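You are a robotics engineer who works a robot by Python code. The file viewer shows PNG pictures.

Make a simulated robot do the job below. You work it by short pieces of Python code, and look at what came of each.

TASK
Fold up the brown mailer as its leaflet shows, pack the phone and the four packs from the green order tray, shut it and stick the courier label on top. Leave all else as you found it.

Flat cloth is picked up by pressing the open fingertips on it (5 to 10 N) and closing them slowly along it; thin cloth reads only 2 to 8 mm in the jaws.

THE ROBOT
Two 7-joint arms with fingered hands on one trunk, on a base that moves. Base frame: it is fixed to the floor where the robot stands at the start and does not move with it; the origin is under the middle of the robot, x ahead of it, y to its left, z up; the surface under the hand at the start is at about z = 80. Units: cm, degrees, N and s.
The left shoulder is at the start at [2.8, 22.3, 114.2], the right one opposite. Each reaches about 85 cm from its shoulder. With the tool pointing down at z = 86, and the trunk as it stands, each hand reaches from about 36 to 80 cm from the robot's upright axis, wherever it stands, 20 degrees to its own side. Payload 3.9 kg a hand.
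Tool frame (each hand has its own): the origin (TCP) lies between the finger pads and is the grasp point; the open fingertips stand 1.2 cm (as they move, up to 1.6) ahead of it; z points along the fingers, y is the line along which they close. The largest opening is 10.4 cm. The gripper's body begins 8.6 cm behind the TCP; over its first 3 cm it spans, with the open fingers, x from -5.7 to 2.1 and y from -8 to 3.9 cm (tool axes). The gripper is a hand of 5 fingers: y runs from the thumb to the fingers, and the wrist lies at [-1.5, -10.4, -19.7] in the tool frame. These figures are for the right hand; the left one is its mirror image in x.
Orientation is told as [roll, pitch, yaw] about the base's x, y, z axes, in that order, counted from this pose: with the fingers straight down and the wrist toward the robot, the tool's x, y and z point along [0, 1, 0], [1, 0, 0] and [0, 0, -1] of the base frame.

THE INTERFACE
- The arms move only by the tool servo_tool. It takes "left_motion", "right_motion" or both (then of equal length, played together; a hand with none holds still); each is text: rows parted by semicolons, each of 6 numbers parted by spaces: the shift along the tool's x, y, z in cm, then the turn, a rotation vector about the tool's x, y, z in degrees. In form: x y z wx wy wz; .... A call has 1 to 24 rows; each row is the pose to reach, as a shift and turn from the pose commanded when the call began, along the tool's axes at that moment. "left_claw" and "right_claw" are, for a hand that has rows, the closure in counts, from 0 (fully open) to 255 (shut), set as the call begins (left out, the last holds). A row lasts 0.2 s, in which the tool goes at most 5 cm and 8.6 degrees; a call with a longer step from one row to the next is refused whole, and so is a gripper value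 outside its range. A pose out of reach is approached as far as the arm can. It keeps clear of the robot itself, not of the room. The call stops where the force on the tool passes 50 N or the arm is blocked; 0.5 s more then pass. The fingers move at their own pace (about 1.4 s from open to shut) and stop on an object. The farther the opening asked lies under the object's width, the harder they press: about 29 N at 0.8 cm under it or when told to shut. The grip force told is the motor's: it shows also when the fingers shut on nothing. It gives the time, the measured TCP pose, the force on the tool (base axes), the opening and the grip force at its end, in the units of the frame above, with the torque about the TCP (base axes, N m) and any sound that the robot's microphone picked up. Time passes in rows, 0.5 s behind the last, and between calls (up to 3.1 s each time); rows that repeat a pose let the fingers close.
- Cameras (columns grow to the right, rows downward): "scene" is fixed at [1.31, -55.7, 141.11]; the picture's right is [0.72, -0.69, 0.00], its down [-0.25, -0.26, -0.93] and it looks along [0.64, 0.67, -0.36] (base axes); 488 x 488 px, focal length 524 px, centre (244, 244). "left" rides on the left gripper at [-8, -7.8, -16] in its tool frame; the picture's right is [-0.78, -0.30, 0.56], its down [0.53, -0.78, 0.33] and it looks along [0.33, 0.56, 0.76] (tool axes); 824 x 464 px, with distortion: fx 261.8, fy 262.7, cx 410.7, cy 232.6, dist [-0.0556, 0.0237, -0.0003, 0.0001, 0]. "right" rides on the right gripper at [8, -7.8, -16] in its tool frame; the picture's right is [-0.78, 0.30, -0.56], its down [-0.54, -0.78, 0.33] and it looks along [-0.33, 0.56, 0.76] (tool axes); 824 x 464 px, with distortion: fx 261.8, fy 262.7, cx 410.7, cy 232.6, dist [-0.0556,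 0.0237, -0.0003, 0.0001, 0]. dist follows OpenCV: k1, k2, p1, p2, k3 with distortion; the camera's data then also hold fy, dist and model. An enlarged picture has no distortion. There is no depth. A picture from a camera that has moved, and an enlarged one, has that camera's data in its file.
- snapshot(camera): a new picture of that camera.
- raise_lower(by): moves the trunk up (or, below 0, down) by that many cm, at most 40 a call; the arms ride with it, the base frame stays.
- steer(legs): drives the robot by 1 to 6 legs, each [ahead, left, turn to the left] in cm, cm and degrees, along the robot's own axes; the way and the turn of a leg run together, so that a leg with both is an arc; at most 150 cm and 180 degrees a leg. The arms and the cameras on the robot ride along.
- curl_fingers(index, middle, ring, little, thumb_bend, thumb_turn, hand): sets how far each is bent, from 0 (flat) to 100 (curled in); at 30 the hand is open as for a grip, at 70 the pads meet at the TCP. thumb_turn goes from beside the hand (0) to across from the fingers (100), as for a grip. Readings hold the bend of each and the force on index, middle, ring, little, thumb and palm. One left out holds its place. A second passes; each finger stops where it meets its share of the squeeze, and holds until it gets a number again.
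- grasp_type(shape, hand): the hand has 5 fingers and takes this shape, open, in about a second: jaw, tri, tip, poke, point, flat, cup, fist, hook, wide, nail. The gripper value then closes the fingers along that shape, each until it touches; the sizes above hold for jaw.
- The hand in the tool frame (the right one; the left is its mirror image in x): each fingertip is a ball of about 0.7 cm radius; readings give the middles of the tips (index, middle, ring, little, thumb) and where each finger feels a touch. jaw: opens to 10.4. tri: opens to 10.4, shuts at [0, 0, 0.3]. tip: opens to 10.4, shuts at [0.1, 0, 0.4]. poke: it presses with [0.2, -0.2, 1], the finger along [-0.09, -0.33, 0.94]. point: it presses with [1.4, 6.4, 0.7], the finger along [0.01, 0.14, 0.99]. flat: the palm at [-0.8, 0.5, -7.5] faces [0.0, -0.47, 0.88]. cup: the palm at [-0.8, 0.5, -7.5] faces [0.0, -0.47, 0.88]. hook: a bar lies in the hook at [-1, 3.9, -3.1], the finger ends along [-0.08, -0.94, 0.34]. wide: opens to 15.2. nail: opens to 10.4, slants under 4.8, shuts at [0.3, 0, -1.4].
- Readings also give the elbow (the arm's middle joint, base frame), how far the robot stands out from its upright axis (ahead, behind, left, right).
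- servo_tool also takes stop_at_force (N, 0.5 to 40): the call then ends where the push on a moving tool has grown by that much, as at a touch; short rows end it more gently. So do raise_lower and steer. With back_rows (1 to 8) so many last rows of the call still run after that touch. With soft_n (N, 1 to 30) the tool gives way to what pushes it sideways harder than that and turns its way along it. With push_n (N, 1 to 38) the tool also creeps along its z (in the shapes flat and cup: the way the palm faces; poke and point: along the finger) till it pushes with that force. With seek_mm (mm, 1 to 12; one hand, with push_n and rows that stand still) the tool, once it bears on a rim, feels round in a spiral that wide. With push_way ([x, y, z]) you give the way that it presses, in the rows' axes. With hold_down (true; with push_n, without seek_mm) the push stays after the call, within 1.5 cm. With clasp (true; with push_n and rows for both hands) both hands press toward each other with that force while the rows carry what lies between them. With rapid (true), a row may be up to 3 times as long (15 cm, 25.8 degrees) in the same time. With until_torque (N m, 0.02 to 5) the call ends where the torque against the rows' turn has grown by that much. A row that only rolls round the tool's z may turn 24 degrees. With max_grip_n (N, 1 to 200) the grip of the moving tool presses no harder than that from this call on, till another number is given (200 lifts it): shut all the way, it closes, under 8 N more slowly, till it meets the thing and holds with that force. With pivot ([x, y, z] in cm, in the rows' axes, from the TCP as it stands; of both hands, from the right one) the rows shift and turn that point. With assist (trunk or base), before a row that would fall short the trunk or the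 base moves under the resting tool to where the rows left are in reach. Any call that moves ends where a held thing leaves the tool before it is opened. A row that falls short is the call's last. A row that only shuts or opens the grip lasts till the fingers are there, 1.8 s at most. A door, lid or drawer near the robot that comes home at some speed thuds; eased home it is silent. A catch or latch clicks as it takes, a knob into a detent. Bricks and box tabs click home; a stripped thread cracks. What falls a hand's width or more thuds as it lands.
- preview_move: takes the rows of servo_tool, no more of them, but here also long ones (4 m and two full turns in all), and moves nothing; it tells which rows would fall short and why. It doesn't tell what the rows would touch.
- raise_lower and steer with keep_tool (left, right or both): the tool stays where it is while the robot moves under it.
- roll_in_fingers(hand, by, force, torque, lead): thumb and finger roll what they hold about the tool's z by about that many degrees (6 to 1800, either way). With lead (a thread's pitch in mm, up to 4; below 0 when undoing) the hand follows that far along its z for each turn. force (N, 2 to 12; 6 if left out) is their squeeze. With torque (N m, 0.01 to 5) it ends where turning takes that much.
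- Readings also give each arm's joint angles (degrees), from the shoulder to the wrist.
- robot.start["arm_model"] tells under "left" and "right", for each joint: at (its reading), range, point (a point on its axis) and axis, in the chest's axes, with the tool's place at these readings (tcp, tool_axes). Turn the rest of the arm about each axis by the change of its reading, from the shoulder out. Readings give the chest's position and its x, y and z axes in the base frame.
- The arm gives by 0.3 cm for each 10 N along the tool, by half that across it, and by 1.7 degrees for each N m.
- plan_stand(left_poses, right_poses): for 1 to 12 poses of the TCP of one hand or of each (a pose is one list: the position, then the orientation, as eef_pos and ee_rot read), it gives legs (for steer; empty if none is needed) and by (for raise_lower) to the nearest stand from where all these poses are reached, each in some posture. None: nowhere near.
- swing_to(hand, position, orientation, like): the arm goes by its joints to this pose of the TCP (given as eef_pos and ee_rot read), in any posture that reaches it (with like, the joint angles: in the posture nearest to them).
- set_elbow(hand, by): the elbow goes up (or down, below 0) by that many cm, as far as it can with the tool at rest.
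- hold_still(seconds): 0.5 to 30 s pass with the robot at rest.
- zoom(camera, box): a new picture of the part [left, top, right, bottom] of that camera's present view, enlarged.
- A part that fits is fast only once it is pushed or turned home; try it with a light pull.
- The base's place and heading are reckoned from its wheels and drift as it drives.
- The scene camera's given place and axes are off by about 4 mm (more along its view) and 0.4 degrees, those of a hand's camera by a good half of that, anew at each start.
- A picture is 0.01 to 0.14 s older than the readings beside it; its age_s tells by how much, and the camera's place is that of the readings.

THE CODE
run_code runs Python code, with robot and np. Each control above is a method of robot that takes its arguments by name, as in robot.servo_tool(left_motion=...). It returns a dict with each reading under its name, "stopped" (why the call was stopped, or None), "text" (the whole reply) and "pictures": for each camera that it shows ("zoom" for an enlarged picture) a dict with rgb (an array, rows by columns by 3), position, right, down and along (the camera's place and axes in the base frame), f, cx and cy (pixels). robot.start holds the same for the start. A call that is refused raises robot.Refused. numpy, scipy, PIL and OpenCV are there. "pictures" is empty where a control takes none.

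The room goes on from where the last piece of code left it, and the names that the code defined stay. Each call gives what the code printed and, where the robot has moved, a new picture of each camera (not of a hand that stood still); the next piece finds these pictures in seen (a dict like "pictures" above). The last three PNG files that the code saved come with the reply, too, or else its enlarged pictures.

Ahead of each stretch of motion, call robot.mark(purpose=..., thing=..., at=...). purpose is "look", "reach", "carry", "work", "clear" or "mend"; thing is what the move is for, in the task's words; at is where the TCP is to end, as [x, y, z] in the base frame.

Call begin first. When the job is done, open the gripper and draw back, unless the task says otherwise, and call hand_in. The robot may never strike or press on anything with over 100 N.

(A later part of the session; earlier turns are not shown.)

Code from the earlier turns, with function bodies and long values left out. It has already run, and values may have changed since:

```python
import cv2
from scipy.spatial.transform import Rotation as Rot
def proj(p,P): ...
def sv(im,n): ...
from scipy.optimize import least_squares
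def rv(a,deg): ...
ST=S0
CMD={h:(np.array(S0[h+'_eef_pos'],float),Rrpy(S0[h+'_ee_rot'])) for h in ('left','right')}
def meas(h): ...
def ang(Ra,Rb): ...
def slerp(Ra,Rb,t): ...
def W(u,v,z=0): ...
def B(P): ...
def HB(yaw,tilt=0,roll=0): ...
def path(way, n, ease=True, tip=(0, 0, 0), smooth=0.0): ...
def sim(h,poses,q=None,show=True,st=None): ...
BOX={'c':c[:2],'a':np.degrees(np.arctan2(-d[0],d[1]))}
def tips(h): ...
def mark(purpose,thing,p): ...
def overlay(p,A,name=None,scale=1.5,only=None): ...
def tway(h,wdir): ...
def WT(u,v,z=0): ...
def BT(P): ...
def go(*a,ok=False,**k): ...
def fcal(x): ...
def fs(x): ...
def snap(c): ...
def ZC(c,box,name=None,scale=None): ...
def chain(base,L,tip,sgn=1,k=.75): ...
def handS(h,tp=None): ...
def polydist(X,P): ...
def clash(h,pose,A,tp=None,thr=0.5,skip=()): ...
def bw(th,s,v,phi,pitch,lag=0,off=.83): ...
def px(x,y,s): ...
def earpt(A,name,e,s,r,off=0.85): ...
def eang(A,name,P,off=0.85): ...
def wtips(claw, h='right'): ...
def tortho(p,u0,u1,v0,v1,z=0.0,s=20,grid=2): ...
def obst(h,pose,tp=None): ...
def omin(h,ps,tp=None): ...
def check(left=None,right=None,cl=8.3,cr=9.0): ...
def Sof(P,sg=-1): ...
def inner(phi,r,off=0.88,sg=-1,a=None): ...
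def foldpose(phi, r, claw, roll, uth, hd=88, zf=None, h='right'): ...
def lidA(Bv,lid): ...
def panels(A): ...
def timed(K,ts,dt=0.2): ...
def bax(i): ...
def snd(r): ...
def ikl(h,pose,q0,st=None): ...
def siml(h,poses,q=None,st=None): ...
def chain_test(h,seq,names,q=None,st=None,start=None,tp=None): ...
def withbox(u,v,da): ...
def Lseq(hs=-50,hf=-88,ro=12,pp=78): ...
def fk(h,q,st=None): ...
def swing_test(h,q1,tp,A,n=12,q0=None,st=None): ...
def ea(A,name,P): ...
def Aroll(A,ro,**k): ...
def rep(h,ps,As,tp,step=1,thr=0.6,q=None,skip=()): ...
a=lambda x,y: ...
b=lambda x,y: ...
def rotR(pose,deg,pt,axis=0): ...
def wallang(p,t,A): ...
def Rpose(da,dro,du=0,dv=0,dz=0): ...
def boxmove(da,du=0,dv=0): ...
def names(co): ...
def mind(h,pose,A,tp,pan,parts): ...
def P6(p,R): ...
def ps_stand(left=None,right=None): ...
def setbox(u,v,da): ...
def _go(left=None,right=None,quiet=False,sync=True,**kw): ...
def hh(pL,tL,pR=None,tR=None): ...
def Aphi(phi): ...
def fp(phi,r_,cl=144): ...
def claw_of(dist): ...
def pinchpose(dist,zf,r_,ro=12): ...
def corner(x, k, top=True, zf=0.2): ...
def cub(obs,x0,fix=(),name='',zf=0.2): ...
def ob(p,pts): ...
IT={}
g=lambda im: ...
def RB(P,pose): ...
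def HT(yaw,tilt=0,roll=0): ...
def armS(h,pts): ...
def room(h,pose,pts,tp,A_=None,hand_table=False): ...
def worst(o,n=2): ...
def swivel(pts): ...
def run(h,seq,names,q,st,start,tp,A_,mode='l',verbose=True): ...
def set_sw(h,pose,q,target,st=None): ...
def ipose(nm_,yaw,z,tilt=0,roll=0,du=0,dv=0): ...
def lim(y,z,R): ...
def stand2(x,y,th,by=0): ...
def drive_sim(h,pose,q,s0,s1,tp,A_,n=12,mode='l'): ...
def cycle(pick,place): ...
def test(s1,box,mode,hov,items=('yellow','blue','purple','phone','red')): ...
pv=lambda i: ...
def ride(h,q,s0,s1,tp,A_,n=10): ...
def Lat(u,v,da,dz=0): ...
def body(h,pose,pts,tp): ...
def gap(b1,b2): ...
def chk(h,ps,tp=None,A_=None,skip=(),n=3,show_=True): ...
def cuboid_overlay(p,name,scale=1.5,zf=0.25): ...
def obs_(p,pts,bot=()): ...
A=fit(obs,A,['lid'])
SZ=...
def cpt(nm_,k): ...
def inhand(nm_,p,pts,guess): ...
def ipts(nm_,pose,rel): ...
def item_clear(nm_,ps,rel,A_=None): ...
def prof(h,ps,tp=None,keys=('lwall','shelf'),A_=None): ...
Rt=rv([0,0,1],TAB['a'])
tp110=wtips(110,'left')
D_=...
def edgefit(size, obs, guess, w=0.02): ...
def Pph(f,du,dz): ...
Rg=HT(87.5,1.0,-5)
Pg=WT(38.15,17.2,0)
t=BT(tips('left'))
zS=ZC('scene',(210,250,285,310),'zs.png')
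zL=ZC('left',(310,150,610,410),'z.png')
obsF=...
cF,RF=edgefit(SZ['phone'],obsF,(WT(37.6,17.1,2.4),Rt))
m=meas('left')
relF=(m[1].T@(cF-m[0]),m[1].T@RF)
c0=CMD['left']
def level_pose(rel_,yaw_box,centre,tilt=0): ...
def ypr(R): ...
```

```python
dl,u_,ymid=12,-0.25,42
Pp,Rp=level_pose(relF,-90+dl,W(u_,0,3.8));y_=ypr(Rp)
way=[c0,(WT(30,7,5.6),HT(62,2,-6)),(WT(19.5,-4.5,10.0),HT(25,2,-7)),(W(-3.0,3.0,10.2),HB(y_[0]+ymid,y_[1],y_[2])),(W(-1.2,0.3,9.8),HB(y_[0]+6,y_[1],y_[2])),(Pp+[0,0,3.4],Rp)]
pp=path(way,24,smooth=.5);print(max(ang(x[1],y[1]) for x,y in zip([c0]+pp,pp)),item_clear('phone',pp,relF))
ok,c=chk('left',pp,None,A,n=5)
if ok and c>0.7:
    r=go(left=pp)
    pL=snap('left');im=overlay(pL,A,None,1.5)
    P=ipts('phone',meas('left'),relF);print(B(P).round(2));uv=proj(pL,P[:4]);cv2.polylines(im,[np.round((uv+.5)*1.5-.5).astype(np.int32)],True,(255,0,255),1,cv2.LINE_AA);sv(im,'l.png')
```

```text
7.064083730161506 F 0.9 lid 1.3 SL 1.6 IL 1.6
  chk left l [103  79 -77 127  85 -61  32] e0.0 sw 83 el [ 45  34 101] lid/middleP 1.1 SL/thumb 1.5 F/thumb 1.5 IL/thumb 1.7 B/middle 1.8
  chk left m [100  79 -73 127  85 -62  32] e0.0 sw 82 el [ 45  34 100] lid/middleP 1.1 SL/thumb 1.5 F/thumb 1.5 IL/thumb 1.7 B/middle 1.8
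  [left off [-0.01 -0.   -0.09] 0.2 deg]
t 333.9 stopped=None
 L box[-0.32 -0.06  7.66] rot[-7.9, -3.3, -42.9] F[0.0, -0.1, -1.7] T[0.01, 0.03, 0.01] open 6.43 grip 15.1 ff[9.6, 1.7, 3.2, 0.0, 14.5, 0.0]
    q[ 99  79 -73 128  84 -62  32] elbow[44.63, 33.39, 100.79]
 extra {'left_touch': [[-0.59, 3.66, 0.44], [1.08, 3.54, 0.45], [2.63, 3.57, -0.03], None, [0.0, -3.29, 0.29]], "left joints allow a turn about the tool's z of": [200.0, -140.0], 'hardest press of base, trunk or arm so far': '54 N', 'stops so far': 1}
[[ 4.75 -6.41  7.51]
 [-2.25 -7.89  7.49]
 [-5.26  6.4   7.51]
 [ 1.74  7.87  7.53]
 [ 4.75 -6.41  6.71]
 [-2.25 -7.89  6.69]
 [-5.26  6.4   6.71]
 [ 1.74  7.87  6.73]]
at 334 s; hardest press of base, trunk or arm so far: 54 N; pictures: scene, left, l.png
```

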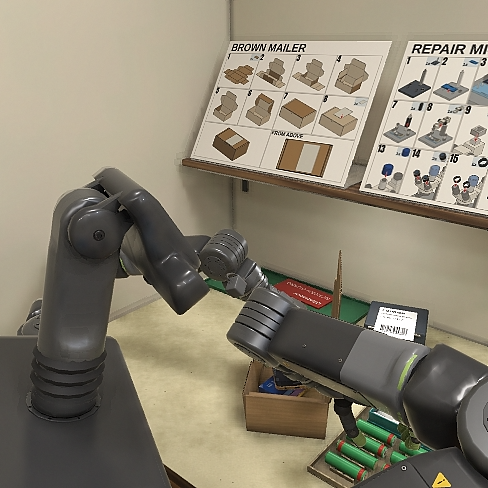

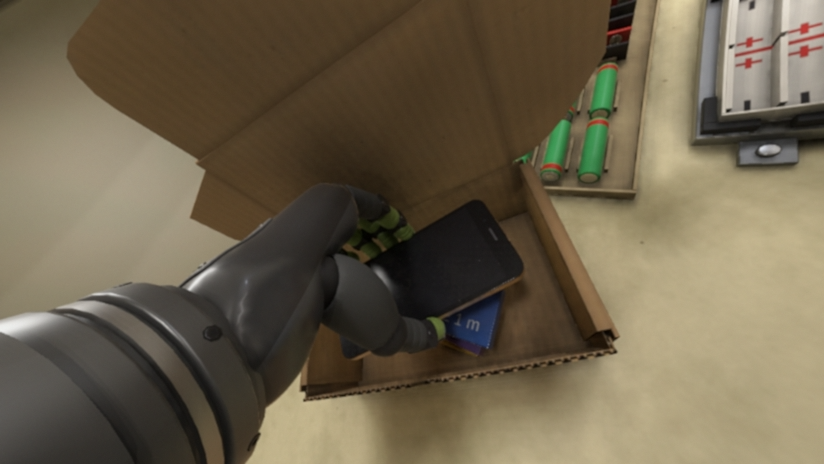

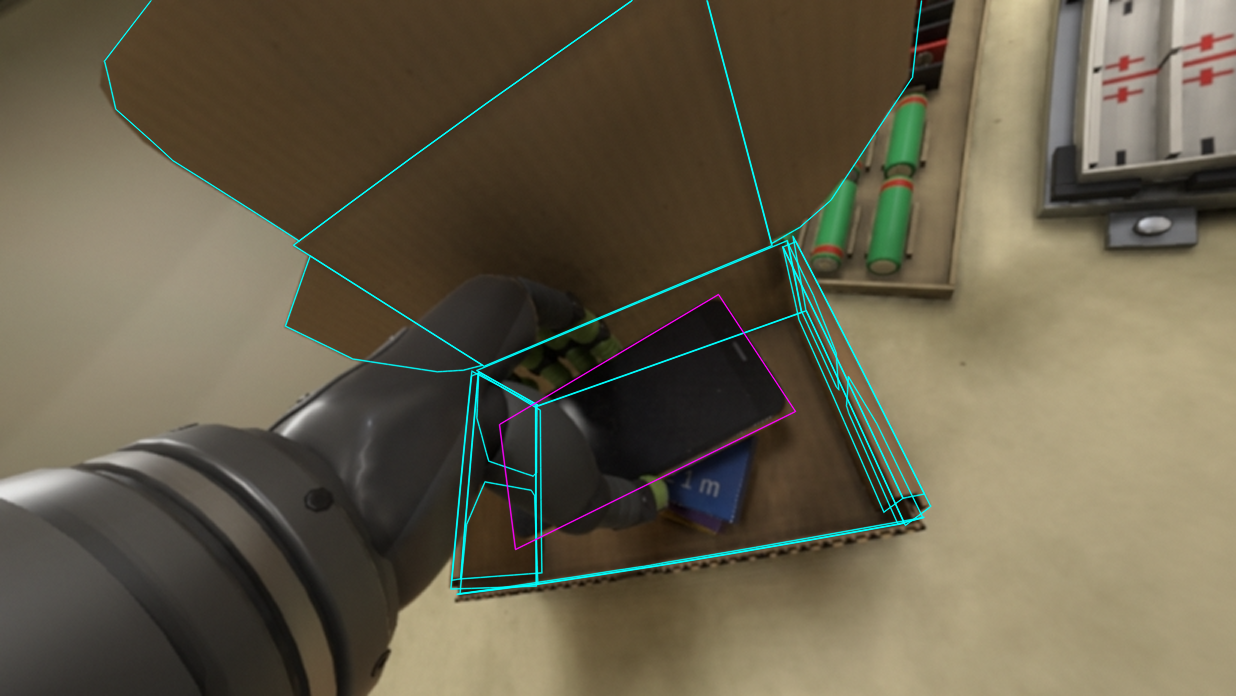

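```python
r=go(left=[(Pp+[0,0,z],Rp) for z in (2.4,1.5,0.9,0.55,0.3,0.1,-0.05,-0.2,-0.35)],stop_at_force=3)
P=ipts('phone',meas('left'),relF);print(B(P).round(2),B(tips('left')).round(2))
zL=ZC('left',(300,170,640,410),'z.png')
```

```text
[left resynced; off by [-0.02 -0.17  0.94]]
t 335.9 stopped=stopped in row 6 (left hand): the force on the tool changed by as much as was asked; the commanded pose now lies on the row's line, as far along as the tool got
 L box[-0.19 -0.17  4.94] rot[-7.7, -3.1, -42.8] F[1.1, 0.0, -0.1] T[0.05, 0.07, 0.0] open 6.35 grip 15.2 ff[9.2, 1.7, 3.0, 0.0, 15.1, 0.0]
    q[ 96  80 -75 128  81 -58  32] elbow[44.41, 33.71, 100.1]
 extra {'left_touch': [[-0.71, 3.74, 0.34], [1.01, 3.58, 0.39], [2.72, 3.64, 0.1], None, [0.02, -3.39, 0.32]], "left joints allow a turn about the tool's z of": [200.0, -150.0], 'hardest press of base, trunk or arm so far': '54 N', 'stops so far': 1, 'stopped in row 6 (left hand)': "the force on the tool changed by as much as was asked; the commanded pose now lies on the row's line, as far along as the tool got"}
[[ 4.89 -6.51  4.75]
 [-2.1  -8.    4.75]
 [-5.14  6.28  4.83]
 [ 1.85  7.77  4.82]
 [ 4.89 -6.51  3.95]
 [-2.1  -8.    3.95]
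 [-5.14  6.28  4.03]
 [ 1.85  7.77  4.02]] [[ 4.    0.05  4.88]
 [ 3.68  1.62  4.65]
 [ 3.37  3.23  4.75]
 [ 2.77  4.88  5.77]
 [-3.96 -0.88  4.39]]
at 336 s; hardest press of base, trunk or arm so far: 54 N; pictures: scene, left, z.png
```

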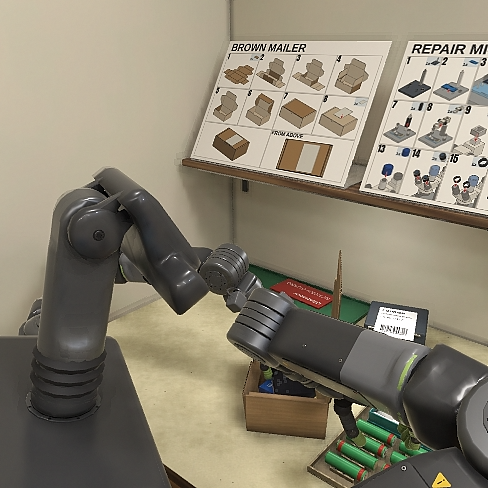

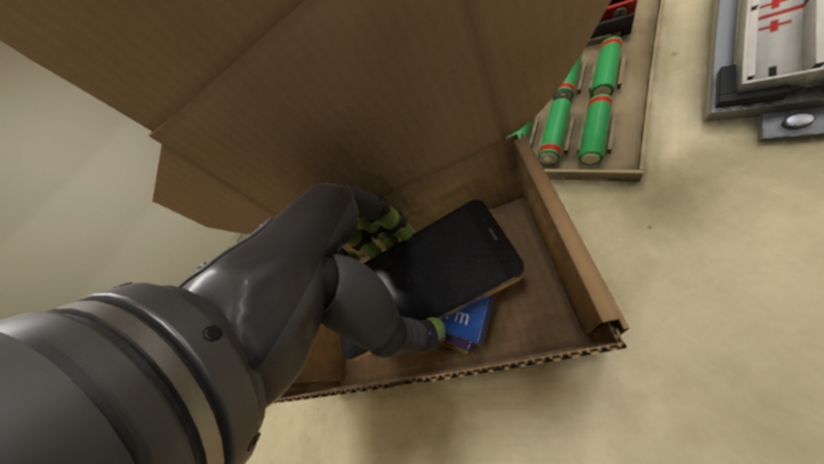

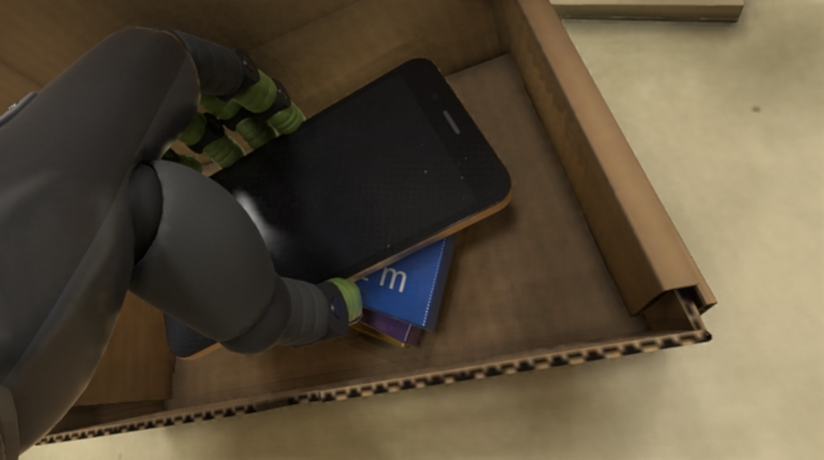

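```python
p0,R_=CMD['left'];DB=lambda u,v,z:W(u,v,z)-W(0,0,0)
r=go(left=[(p0+DB(*d),R_) for d in ((-0.2,0.2,0.05),(-0.45,0.45,-0.05),(-0.5,0.5,-0.25),(-0.5,0.5,-0.45),(-0.5,0.5,-0.6),(-0.5,0.5,-0.75))],stop_at_force=3)
P=ipts('phone',meas('left'),relF);print(B(P).round(2),B(tips('left')).round(2))
zL=ZC('left',(300,170,640,410),'z.png')
```

```text
[left resynced; off by [-0.07  0.11  0.57]]
t 337.5 stopped=stopped in row 5 (left hand): the force on the tool changed by as much as was asked; the commanded pose now lies on the row's line, as far along as the tool got
 L box[-0.82  0.35  4.76] rot[-7.7, -3.3, -42.8] F[-0.4, -1.0, 0.3] T[-0.01, -0.01, 0.0] open 6.32 grip 15.4 ff[9.5, 2.0, 3.7, 0.1, 14.1, 0.0]
    q[ 95  82 -75 128  81 -57  30] elbow[43.53, 34.5, 100.19]
 extra {'left_touch': [[-0.57, 3.8, 0.4], [1.02, 3.72, 0.46], [2.9, 3.7, 0.13], None, [0.0, -3.36, 0.3]], "left joints allow a turn about the tool's z of": [200.0, -150.0], 'hardest press of base, trunk or arm so far': '54 N', 'stops so far': 1, 'stopped in row 5 (left hand)': "the force on the tool changed by as much as was asked; the commanded pose now lies on the row's line, as far along as the tool got"}
[[ 4.26 -6.    4.58]
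 [-2.73 -7.49  4.56]
 [-5.77  6.79  4.63]
 [ 1.22  8.28  4.65]
 [ 4.26 -6.    3.78]
 [-2.73 -7.49  3.76]
 [-5.77  6.79  3.83]
 [ 1.22  8.28  3.85]] [[ 3.37  0.56  4.71]
 [ 3.05  2.14  4.49]
 [ 2.74  3.74  4.59]
 [ 2.14  5.39  5.6 ]
 [-4.5  -0.38  4.23]]
at 337 s; hardest press of base, trunk or arm so far: 54 N; pictures: scene, left, z.png
```

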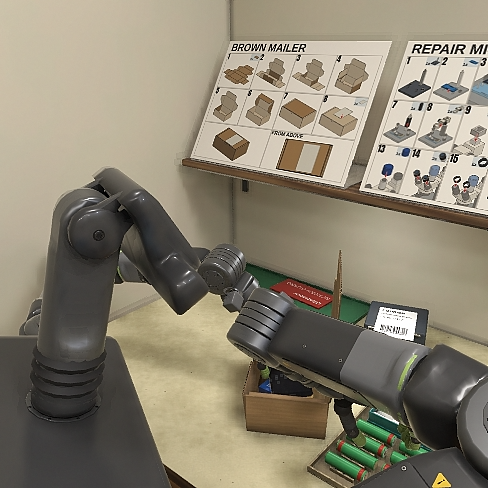

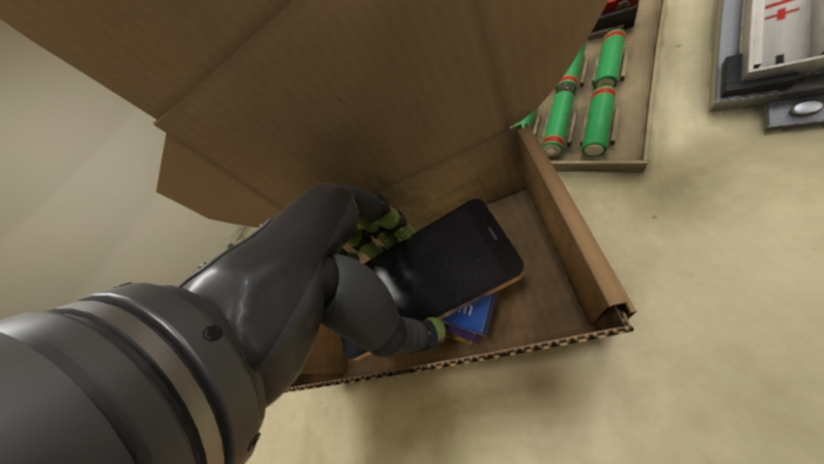

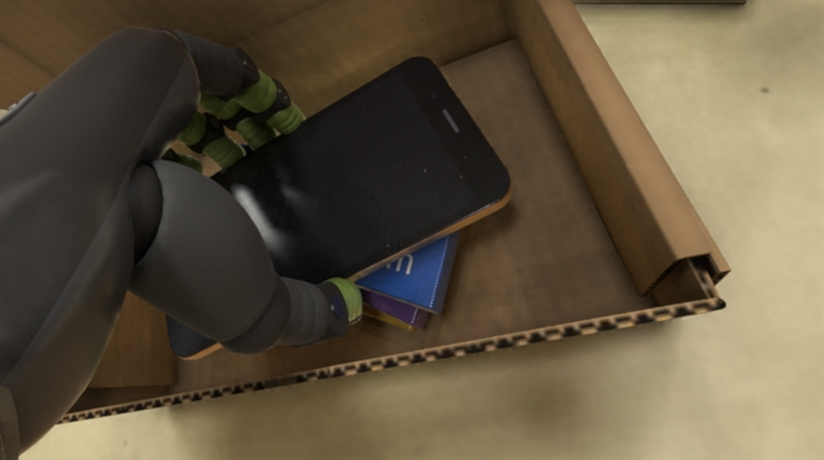

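```python
c0=CMD['left'];y0=ypr(c0[1]);print(y0)
c1=(c0[0]+DB(0.35,-0.1,0.04),HB(y0[0]-2,y0[1],y0[2]))
tp35=wtips(35,'left');print(tp35.round(2))
print(worst(room('left',c1,sim('left',[c1],show=False)[-1][2],wtips(124,'left'),A),4))
for yw,ti in ((0,0),(8,0),(15,0)):
    Rg=HT(yw,ti,3);Pg=WT(46.3,2.6,3.2)-Rg@((tp35[0]+tp35[1])/2)
    way=[c1,(W(-0.4,0.3,8.8),HB(y0[0]-2,2,-6)),(W(-1.5,1.5,9.8),HB(30,1,-4)),(W(-3.5,5.5,9.8),HB(62,0,-2)),(WT(20.5,-5.0,9.6),HT(20)),(WT(31,0.0,5.4),HT(20,0,2)),(Pg,Rg)]
    ps=path(way,28,smooth=0.5)
    ex=[(Pg+D_(0,0,-1.7),Rg),(Pg+D_(-2.5,0,-1.7),Rg),(Pg+D_(-5,0,-1.7),Rg)]
    tpl=[wtips(124,'left')]*8+[tp35]*(len(ps)-8+3)
    for O in (siml('left',ps+ex),sim('left',ps+ex,show=False)):
        o={}
        for p,x,t in zip(ps+ex,O,tpl):
            for kk,v in room('left',p,x[2],t,A).items(): o[kk]=min(o.get(kk,99),v)
        print(yw,O[-1][0].round(),'e%.1f'%max(x[1] for x in O),swivel(O[-1][2]),worst(o,6))
q_=O[-1][0]
for u_ in (42,40,38,36):
    for v_ in (2.85,-2):
        p=(WT(u_,v_,1.4),HT(-5,0,3));x=sim('left',[p],q=q_,show=False)[-1];print(u_,v_,x[0].round(),worst(room('left',p,x[2],tp110,A),3))
```

```text
[10.5  3.3 -7.7]
[[-0.61  7.31 -0.78]
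 [ 1.12  7.3  -0.57]
 [ 2.81  7.39 -0.99]
 [ 4.39  6.78 -2.87]
 [-0.02 -7.34 -0.83]]
F/thumbM 0.2 B/middleM 0.8 lid/middleM 0.9 lwall/elbow 2.3
0 [ 95.  74. -80.  84.  62. -65.  41.] e0.0 87 F/thumb 0.6 lid/middleM 0.8 B/middleM 0.9 B/index 1.4 lid/index 1.4 SL/thumb 1.5
0 [ 95.  74. -79.  84.  62. -65.  41.] e0.0 86 F/thumb 0.6 lid/middleM 0.8 B/middleM 0.9 B/index 1.4 lid/index 1.4 SL/thumb 1.5
8 [ 96.  71. -80.  85.  57. -70.  51.] e0.0 86 F/thumb 0.5 lid/middleM 0.8 B/middleM 0.9 lid/index 1.3 B/index 1.4 SL/thumb 1.6
8 [ 96.  71. -80.  85.  57. -70.  51.] e0.0 86 F/thumb 0.5 lid/middleM 0.8 B/middleM 0.9 lid/index 1.3 B/index 1.4 SL/thumb 1.6
15 [ 97.  69. -81.  84.  54. -75.  59.] e0.0 86 F/thumb 0.5 lid/middleM 0.8 B/middleM 0.9 lid/index 1.3 B/index 1.4 SL/thumb 1.6
15 [ 96.  68. -80.  84.  54. -75.  59.] e0.0 86 F/thumb 0.5 lid/middleM 0.8 B/middleM 0.9 lid/index 1.3 B/index 1.4 SL/thumb 1.6
42 2.85 [ 97.  61. -78.  56.  70. -60.  18.] bwall/ringM 1.9 shelf/wrist 4.6 dL/cam 9.4
42 -2 [ 98.  57. -78.  58.  66. -61.  25.] bwall/ringM 1.9 shelf/wrist 4.6 dL/cam 5.5
40 2.85 [ 97.  65. -78.  64.  69. -60.  23.] bwall/ringM 3.9 shelf/wrist 4.6 dL/cam 8.7
40 -2 [ 97.  61. -79.  66.  65. -62.  29.] bwall/ringM 3.9 dL/cam 4.3 shelf/wrist 4.6
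38 2.85 [ 96.  69. -79.  71.  67. -61.  27.] shelf/wrist 4.8 bwall/ringM 5.9 lwall/elbow 7.3
38 -2 [ 97.  64. -79.  73.  64. -64.  33.] dL/cam 3.5 shelf/wrist 4.8 bwall/ringM 5.9
36 2.85 [ 96.  72. -79.  77.  67. -62.  30.] shelf/wrist 5.3 lwall/elbow 5.8 bwall/ringM 7.9
36 -2 [ 97.  67. -79.  79.  63. -65.  36.] dL/cam 3.4 shelf/wrist 5.3 lid/cam 7.5
at 337 s; hardest press of base, trunk or arm so far: 54 N; pictures: none, as the robot has not moved
```

```python
Rg=HT(3,0,5);Pg=WT(45.0,2.7,2.9)-Rg@(tp35[0]*.35+tp35[1]*.65)
way=[c1,(W(-0.3,0.3,8.8),HB(y0[0]-2,2,-6)),(W(-1.4,1.5,9.9),HB(30,1,-4)),(W(-3.5,5.5,9.9),HB(62,0,-2)),(WT(20.5,-5.0,9.6),HT(20)),(WT(30,0.0,5.4),HT(20,0,2)),(Pg,Rg)]
ps=path(way,28,smooth=0.5);k=8
print([B(p[0]).round(1).tolist() for p in ps[:k+2]])
ok,c=chk('left',[c1]+ps[:k],wtips(124,'left'),A,n=4)
if ok and c>0.1:
    r=go(left=[((c0[0]+c1[0])/2,slerp(c0[1],c1[1],.5)),c1],ok=True,quiet=True)
    mark('clear','phone',ps[k-1][0])
    r=go(left=[c1,c1]+ps[:k],left_claw=122)
    pL1=snap('left');overlay(pL1,A,'l1.png',1.5)
    ok,c=chk('left',ps[k:],tp35,A,n=4)
```

```text
[[-0.4, 0.3, 6.1], [-0.4, 0.3, 7.4], [-0.4, 0.4, 8.5], [-0.5, 0.6, 9.0], [-0.7, 0.8, 9.2], [-0.9, 1.0, 9.4], [-1.1, 1.2, 9.6], [-1.4, 1.5, 9.8], [-1.7, 2.0, 9.9], [-2.0, 2.6, 9.9]]
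  chk left l [104  76 -71 131  75 -78  54] e0.0 sw 80 el [ 46  33 101] F/thumbM 0.2 F/thumb 0.6 lid/middleM 0.8 B/middleM 0.8
  chk left m [104  76 -71 131  75 -78  54] e0.0 sw 80 el [ 46  33 101] F/thumbM 0.2 F/thumb 0.6 lid/middleM 0.8 B/middleM 0.8
  [left off [-0.08 -0.06 -0.11] 0.3 deg]
t 342.0 stopped=None
 L box[-1.39  1.45  9.71] rot[-3.9, -1.2, -24.3] F[-0.3, 0.8, -0.2] T[-0.02, 0.0, -0.01] open 7.94 grip 0.0 ff[0.0, 0.0, 0.0, 0.0, 0.0, 0.1]
    q[102  76 -69 131  75 -78  54] elbow[46.22, 32.48, 101.27]
 extra {"left joints allow a turn about the tool's z of": [210.0, -140.0], 'hardest press of base, trunk or arm so far': '54 N', 'stops so far': 1}
  chk left l [ 98  66 -79  73  60 -68  38] e0.0 sw 84 el [50 29 99] lid/index 1.2 SL/thumb 1.5 F/thumb 1.5 IL/thumb 1.7
  chk left m [ 97  66 -78  73  59 -68  38] e0.0 sw 83 el [50 29 99] lid/index 1.2 SL/thumb 1.5 F/thumb 1.5 IL/thumb 1.7
at 342 s; hardest press of base, trunk or arm so far: 54 N; pictures: scene, left, l1.png
```

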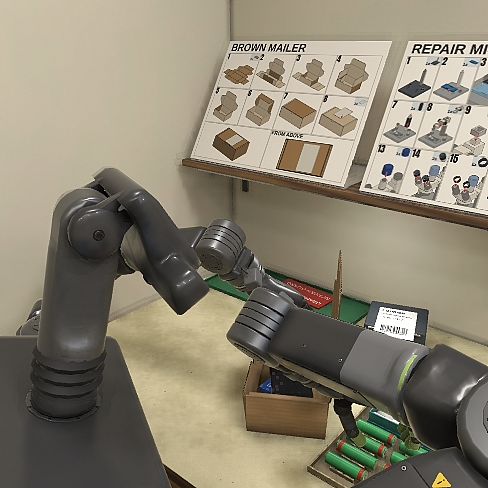

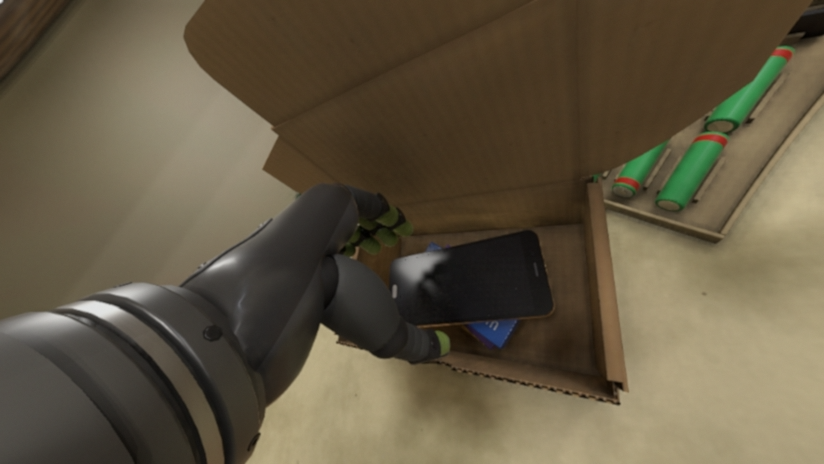

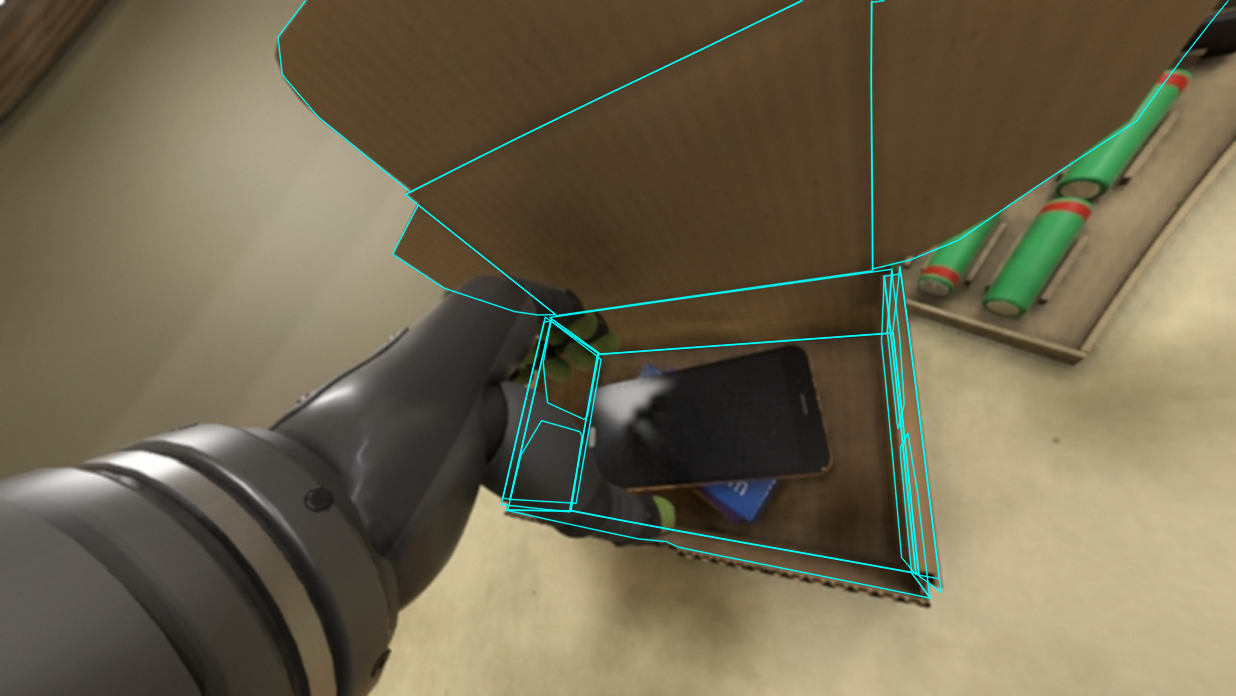

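```python
IT.pop('phone',None)
mark('reach','red pack (screen guard)',Pg+D_(0,0,-1.5))
r=go(left=ps[k:],left_claw=35);print(BT(tips('left')).round(2),ST['left_fingertips'])
pL=snap('left');cuboid_overlay(pL,'l.png')
t=BT(tips('left'))
if 42.5<t[1,0]<47.5:
    p0,R_=CMD['left'];dz=t[:2,2].min()-1.4
    r=go(left=[(p0+[0,0,-z],R_) for z in (dz-0.8,dz-0.35,dz-0.1,dz+0.05,dz+0.2,dz+0.35)],stop_at_force=2);print(BT(tips('left')).round(2),ST['left_fingertips'])
zL=ZC('left',(330,150,630,410),'z.png');zS=ZC('scene',(250,255,340,325),'zs.png')
```

```text
[left off [-0.13 -0.13 -0.23] 0.2 deg]
t 346.6 stopped=None
 L box[-3.19 33.69  1.99] rot[5.2, 0.0, 8.2] F[-0.9, 0.5, -0.5] T[-0.01, -0.02, -0.01] open 13.13 grip 0.1 ff[0.1, 0.0, 0.0, 0.0, 0.0, 0.0]
    q[ 99  67 -80  75  60 -68  39] elbow[50.12, 28.83, 99.47]
 extra {"left joints allow a turn about the tool's z of": [70.0, -90.0], 'hardest press of base, trunk or arm so far': '54 N', 'stops so far': 1}
[[44.78  1.43  2.54]
 [44.82  3.14  2.55]
 [44.74  4.84  2.99]
 [44.41  6.16  5.21]
 [30.34  1.38  2.53]] [[-0.63, 7.17, -0.61], [1.07, 7.3, -0.46], [2.8, 7.3, -0.75], [4.33, 7.04, -2.84], [0.06, -7.26, -0.54]]
  [left resynced; off by [-0.03 -0.09  0.12]]
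t 348.4 stopped=stopped in row 6 (left hand): the force on the tool changed by as much as was asked; the commanded pose now lies on the row's line, as far along as the tool got
 L box[-3.16 33.8   0.85] rot[5.1, -0.4, 8.3] F[0.3, -0.2, 2.2] T[0.03, -0.11, -0.01] open 13.11 grip 0.0 ff[0.0, 1.5, 0.0, 0.0, 0.1, 0.0]
    q[ 98  67 -80  75  59 -67  40] elbow[50.02, 28.73, 99.18]
 extra {'left_touch': [None, [0.71, 7.74, 0.31], None, None, None], "left joints allow a turn about the tool's z of": [70.0, -90.0], 'hardest press of base, trunk or arm so far': '54 N', 'stops so far': 1, 'stopped in row 6 (left hand)': "the force on the tool changed by as much as was asked; the commanded pose now lies on the row's line, as far along as the tool got"}
[[44.88  1.48  1.45]
 [44.92  3.19  1.45]
 [44.83  4.88  1.9 ]
 [44.48  6.21  4.11]
 [30.44  1.4   1.34]] [[-0.63, 7.17, -0.61], [1.07, 7.3, -0.46], [2.8, 7.3, -0.75], [4.33, 7.04, -2.84], [0.06, -7.26, -0.54]]
at 348 s; hardest press of base, trunk or arm so far: 54 N; pictures: scene, left, l.png, z.png, zs.png
```

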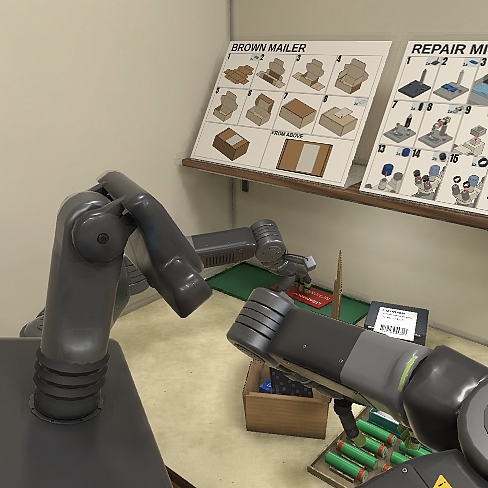

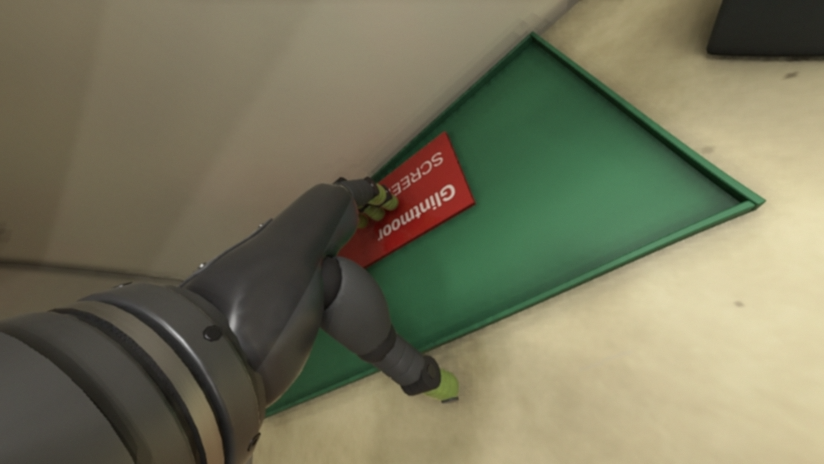

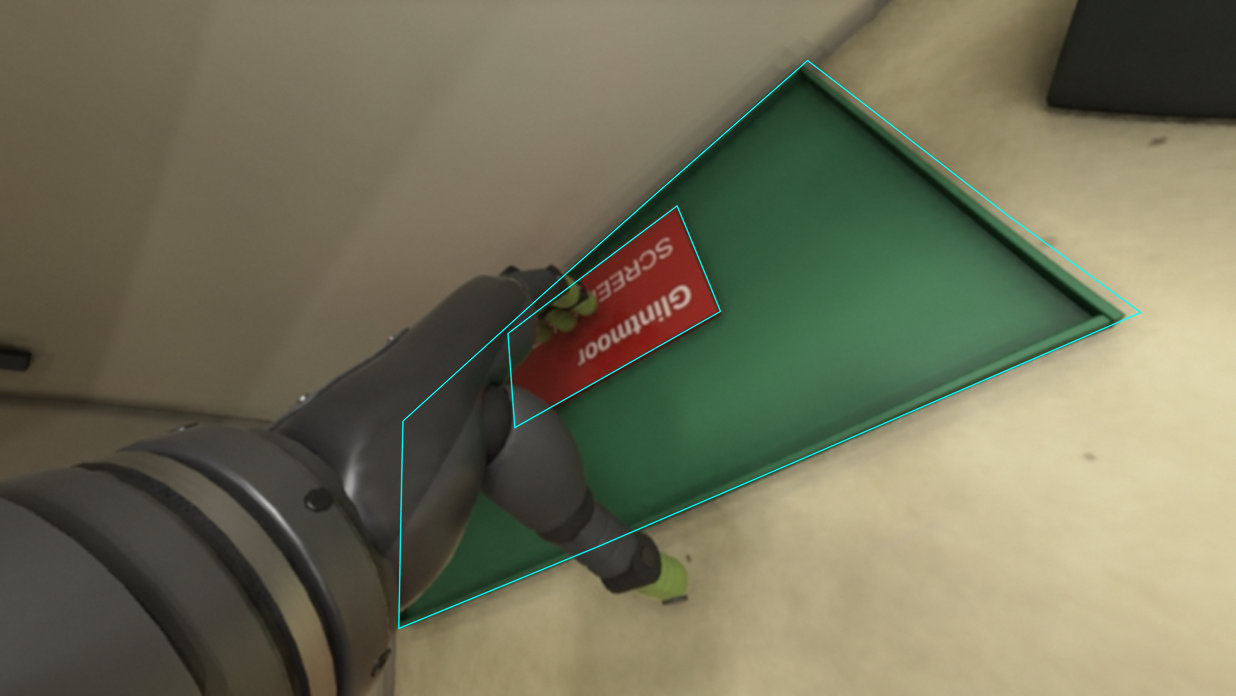

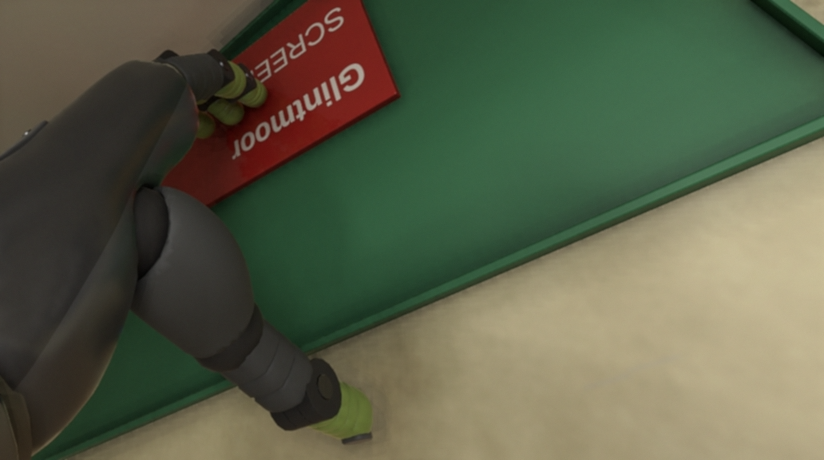

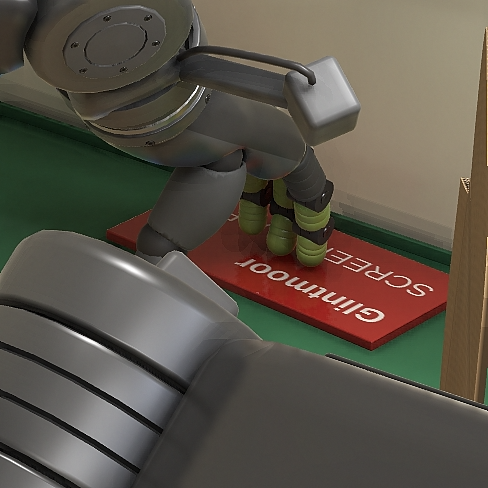

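```python
print(wtips(0,'left'))
p0,R_=CMD['left'];Rg=HT(3,0.5,5);t0=wtips(0,'left');tm=(t0[0]*.4+t0[1]*.6)
Pg=WT(45.2,2.6,1.42)-Rg@tm;print(BT(Pg),BT(Pg+t0@Rg.T).round(2))
ps=[(p0+[0,0,0.15],R_),((p0+Pg)/2+[0,0,0.55],Rg),(Pg+[0,0,0.65],Rg),(Pg+[0,0,0.4],Rg)]
ok,c=chk('left',ps+[(Pg+D_(-5,0,0),Rg)],t0,A,n=4)
if ok:
    r=go(left=ps,left_claw=0);t=BT(tips('left'));print(t.round(2),ST['left_fingertips'])
    p0,R_=CMD['left'];dz=t[:2,2].min()-1.36
    if t[4,2]-dz>0.85:
        r=go(left=[(p0+[0,0,-z],R_) for z in (dz-0.12,dz+0.03,dz+0.18,dz+0.33)],stop_at_force=2);print(BT(tips('left')).round(2),ST['left_fingertips'])
zS=ZC('scene',(270,270,340,320),'zs.png')
```

```text
[[-0.62  8.33 -1.56]
 [ 1.13  8.32 -1.27]
 [ 2.81  8.4  -1.72]
 [ 4.46  7.57 -3.58]
 [-0.04 -8.32 -1.58]]
[36.91556833  1.86417843 -0.07051351] [[45.26  1.54  1.5 ]
 [45.16  3.31  1.37]
 [45.15  4.94  1.96]
 [44.23  6.38  3.95]
 [28.6   1.26  1.43]]
  chk left l [ 95  76 -81  92  57 -69  49] e0.0 sw 88 el [47 32 99] bwall/middleM 3.9 lwall/elbow 4.2 shelf/wrist 5.3 dL/cam 5.5
  chk left m [ 95  76 -81  92  57 -69  49] e0.0 sw 88 el [47 32 99] bwall/middleM 3.9 lwall/elbow 4.2 shelf/wrist 5.3 dL/cam 5.5
  [left off [-0.11  0.04 -0.05] 0.4 deg]
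t 350.1 stopped=None
 L box[-3.73 33.12  0.28] rot[5.1, -0.1, 8.3] F[0.8, 0.3, -0.4] T[-0.01, 0.04, -0.03] open 15.13 grip 0.1 ff[0.0, 0.1, 0.0, 0.0, 0.0, 0.0]
    q[ 97  68 -80  77  59 -67  41] elbow[49.54, 29.42, 99.01]
 extra {"left joints allow a turn about the tool's z of": [80.0, -90.0], 'hardest press of base, trunk or arm so far': '54 N', 'stops so far': 1}
[[45.2   1.67  1.6 ]
 [44.95  3.3   1.67]
 [44.98  5.02  2.13]
 [44.35  6.57  4.52]
 [28.39  1.43  1.8 ]] [[-0.58, 8.37, -1.36], [1.07, 8.21, -1.29], [2.81, 8.33, -1.59], [4.6, 7.79, -3.83], [0.1, -8.43, -1.53]]
  [left off [-0.03  0.04  0.21] 0.2 deg]
t 351.3 stopped=None
 L box[-3.690e+00  3.318e+01 -3.000e-02] rot[5.0, -0.3, 8.2] F[-0.4, -0.7, 1.1] T[0.05, -0.12, 0.01] open 15.13 grip 0.1 ff[0.2, 1.3, 0.0, 0.0, 0.0, 0.1]
    q[ 96  68 -80  77  59 -66  42] elbow[49.56, 29.13, 98.83]
 extra {'left_touch': [None, [0.74, 8.7, -0.55], None, None, None], "left joints allow a turn about the tool's z of": [80.0, -90.0], 'hardest press of base, trunk or arm so far': '54 N', 'stops so far': 1}
[[45.28  1.65  1.32]
 [45.07  3.3   1.52]
 [45.06  5.    1.84]
 [44.43  6.55  4.23]
 [28.46  1.44  1.46]] [[-0.58, 8.37, -1.36], [1.09, 8.25, -1.42], [2.81, 8.33, -1.59], [4.6, 7.79, -3.83], [0.1, -8.43, -1.53]]
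at 351 s; hardest press of base, trunk or arm so far: 54 N; pictures: scene, left, zs.png
```

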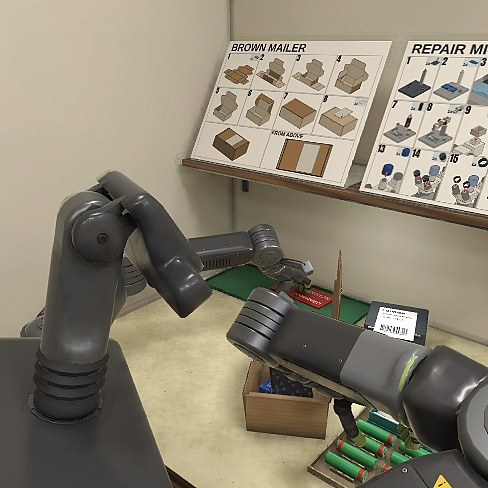

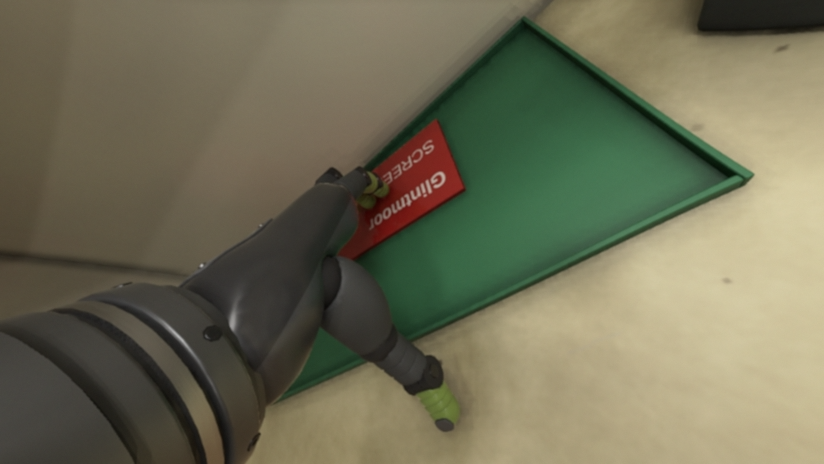

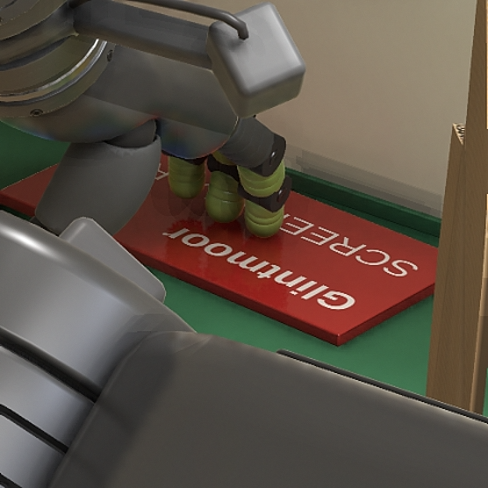

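```python
m=meas('left');ti=np.array(ST['left_fingertips'][0]);Pi=m[0]+m[1]@ti
Rg=HT(3,0.5,13);Pg=Pi-Rg@ti
ps=[(Pi-slerp(m[1],Rg,.5)@ti,slerp(m[1],Rg,.5)),(Pg,Rg),(Pg+[0,0,-0.12],Rg),(Pg+[0,0,-0.24],Rg),(Pg+[0,0,-0.36],Rg)]
ok,c=chk('left',ps+[(Pg+D_(-5,0,0),Rg)],None,A,n=4)
if ok:
    mark('work','red pack (screen guard)',Pg+D_(-5,0,0))
    r=go(left=ps,stop_at_force=2);print(BT(tips('left')).round(2),ST['left_fingertips'])
```

```text
chk left l [ 97  73 -82  92  51 -75  48] e0.0 sw 88 el [48 31 99] dL/cam 3.5 bwall/middleM 4.7 lwall/elbow 5.4 SL/cam 6.5
  chk left m [ 97  73 -82  92  51 -75  49] e0.0 sw 88 el [48 31 99] dL/cam 3.5 bwall/middleM 4.7 lwall/elbow 5.4 SL/cam 6.5
  [left off [-0.08 -0.05  0.36] 0.3 deg]
t 352.8 stopped=None
 L box[-3.85 33.18  0.05] rot[13.0, -0.3, 8.3] F[0.8, -0.7, 1.6] T[-0.01, -0.19, 0.0] open 15.13 grip 0.0 ff[0.9, 0.8, 0.1, 0.0, 0.1, 0.0]
    q[ 97  66 -82  77  53 -72  41] elbow[50.59, 28.37, 98.9]
 extra {'left_touch': [[-0.71, 8.29, -0.89], [0.66, 8.81, -0.57], None, None, None], "left joints allow a turn about the tool's z of": [80.0, -90.0], 'hardest press of base, trunk or arm so far': '54 N', 'stops so far': 1}
[[45.18  1.62  1.44]
 [45.01  3.29  1.6 ]
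 [44.98  4.87  2.27]
 [44.36  6.08  4.86]
 [28.39  1.35  1.52]] [[-0.55, 8.35, -1.51], [1.12, 8.27, -1.29], [2.81, 8.33, -1.59], [4.6, 7.79, -3.83], [0.1, -8.43, -1.53]]
at 353 s; hardest press of base, trunk or arm so far: 54 N; pictures: scene, left
```

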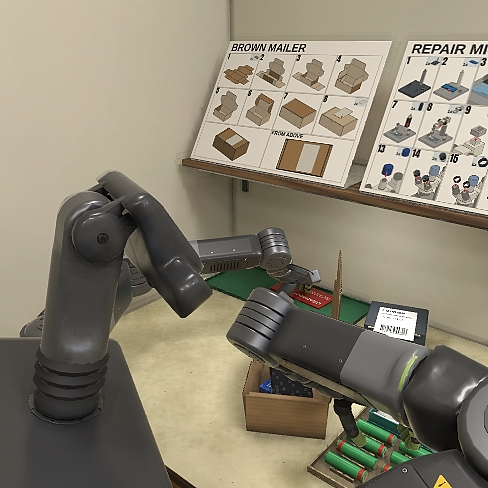

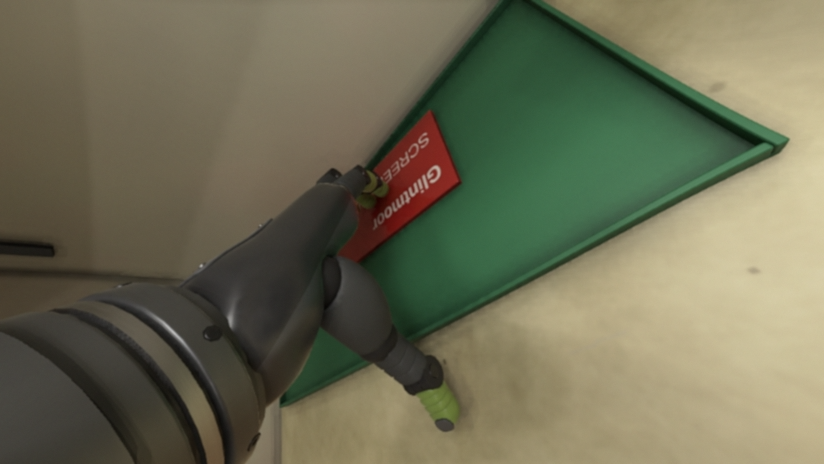

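```python
ti=np.array(ST['left_fingertips'][0]);p0,R_=CMD['left'];Pi=p0+R_@ti;R2=HT(3,0.5,19)
ps=[]
for f,du in ((.5,0),(1,-0.1),(1,-0.6),(1,-1.4),(1,-2.3),(1,-3.2),(1,-4.0),(1,-4.6),(1,-4.9)):
    R=slerp(R_,R2,f);ps.append((Pi+D_(du,0,0)-R@ti,R))
ok,c=chk('left',ps,None,A,n=4)
if ok and c>1:
    r=go(left=ps,push_n=2.5,push_way=tway('left',[0,0,-1]));print(BT(tips('left')).round(2),ST['left_fingertips'])
pL=snap('left');cuboid_overlay(pL,'l.png');zS=ZC('scene',(255,265,340,325),'zs.png')
```

```text
chk left l [ 97  70 -84  92  47 -79  48] e0.0 sw 88 el [49 30 99] dL/cam 2.0 bwall/middleM 4.7 SL/cam 4.9 IL/cam 5.3
  chk left m [ 97  70 -84  92  47 -79  48] e0.0 sw 88 el [49 30 99] dL/cam 2.0 bwall/middleM 4.7 SL/cam 4.9 IL/cam 5.3
  [left resynced; off by [ 0.03 -0.04  0.31]]
t 355.0 stopped=None
 L box[-6.45 29.14  0.1 ] rot[18.7, -0.5, 8.2] F[0.5, -0.4, 2.8] T[0.01, -0.26, -0.02] open 15.16 grip 0.2 ff[2.8, 0.0, 0.0, 0.1, 0.0, 0.1]
    q[ 96  71 -82  92  48 -80  48] elbow[48.53, 30.37, 98.91]
 extra {'left_touch': [[-0.94, 8.92, -0.96], None, None, None, None], "left joints allow a turn about the tool's z of": [110.0, -120.0], 'hardest press of base, trunk or arm so far': '54 N', 'stops so far': 1}
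[[40.21  1.55  1.37]
 [40.27  3.19  1.87]
 [40.19  4.77  2.58]
 [39.58  5.72  5.27]
 [23.59  1.37  1.51]] [[-0.63, 8.17, -1.48], [1.08, 8.32, -1.43], [2.81, 8.33, -1.59], [4.6, 7.79, -3.83], [0.1, -8.43, -1.53]]
at 355 s; hardest press of base, trunk or arm so far: 54 N; pictures: scene, left, l.png, zs.png
```

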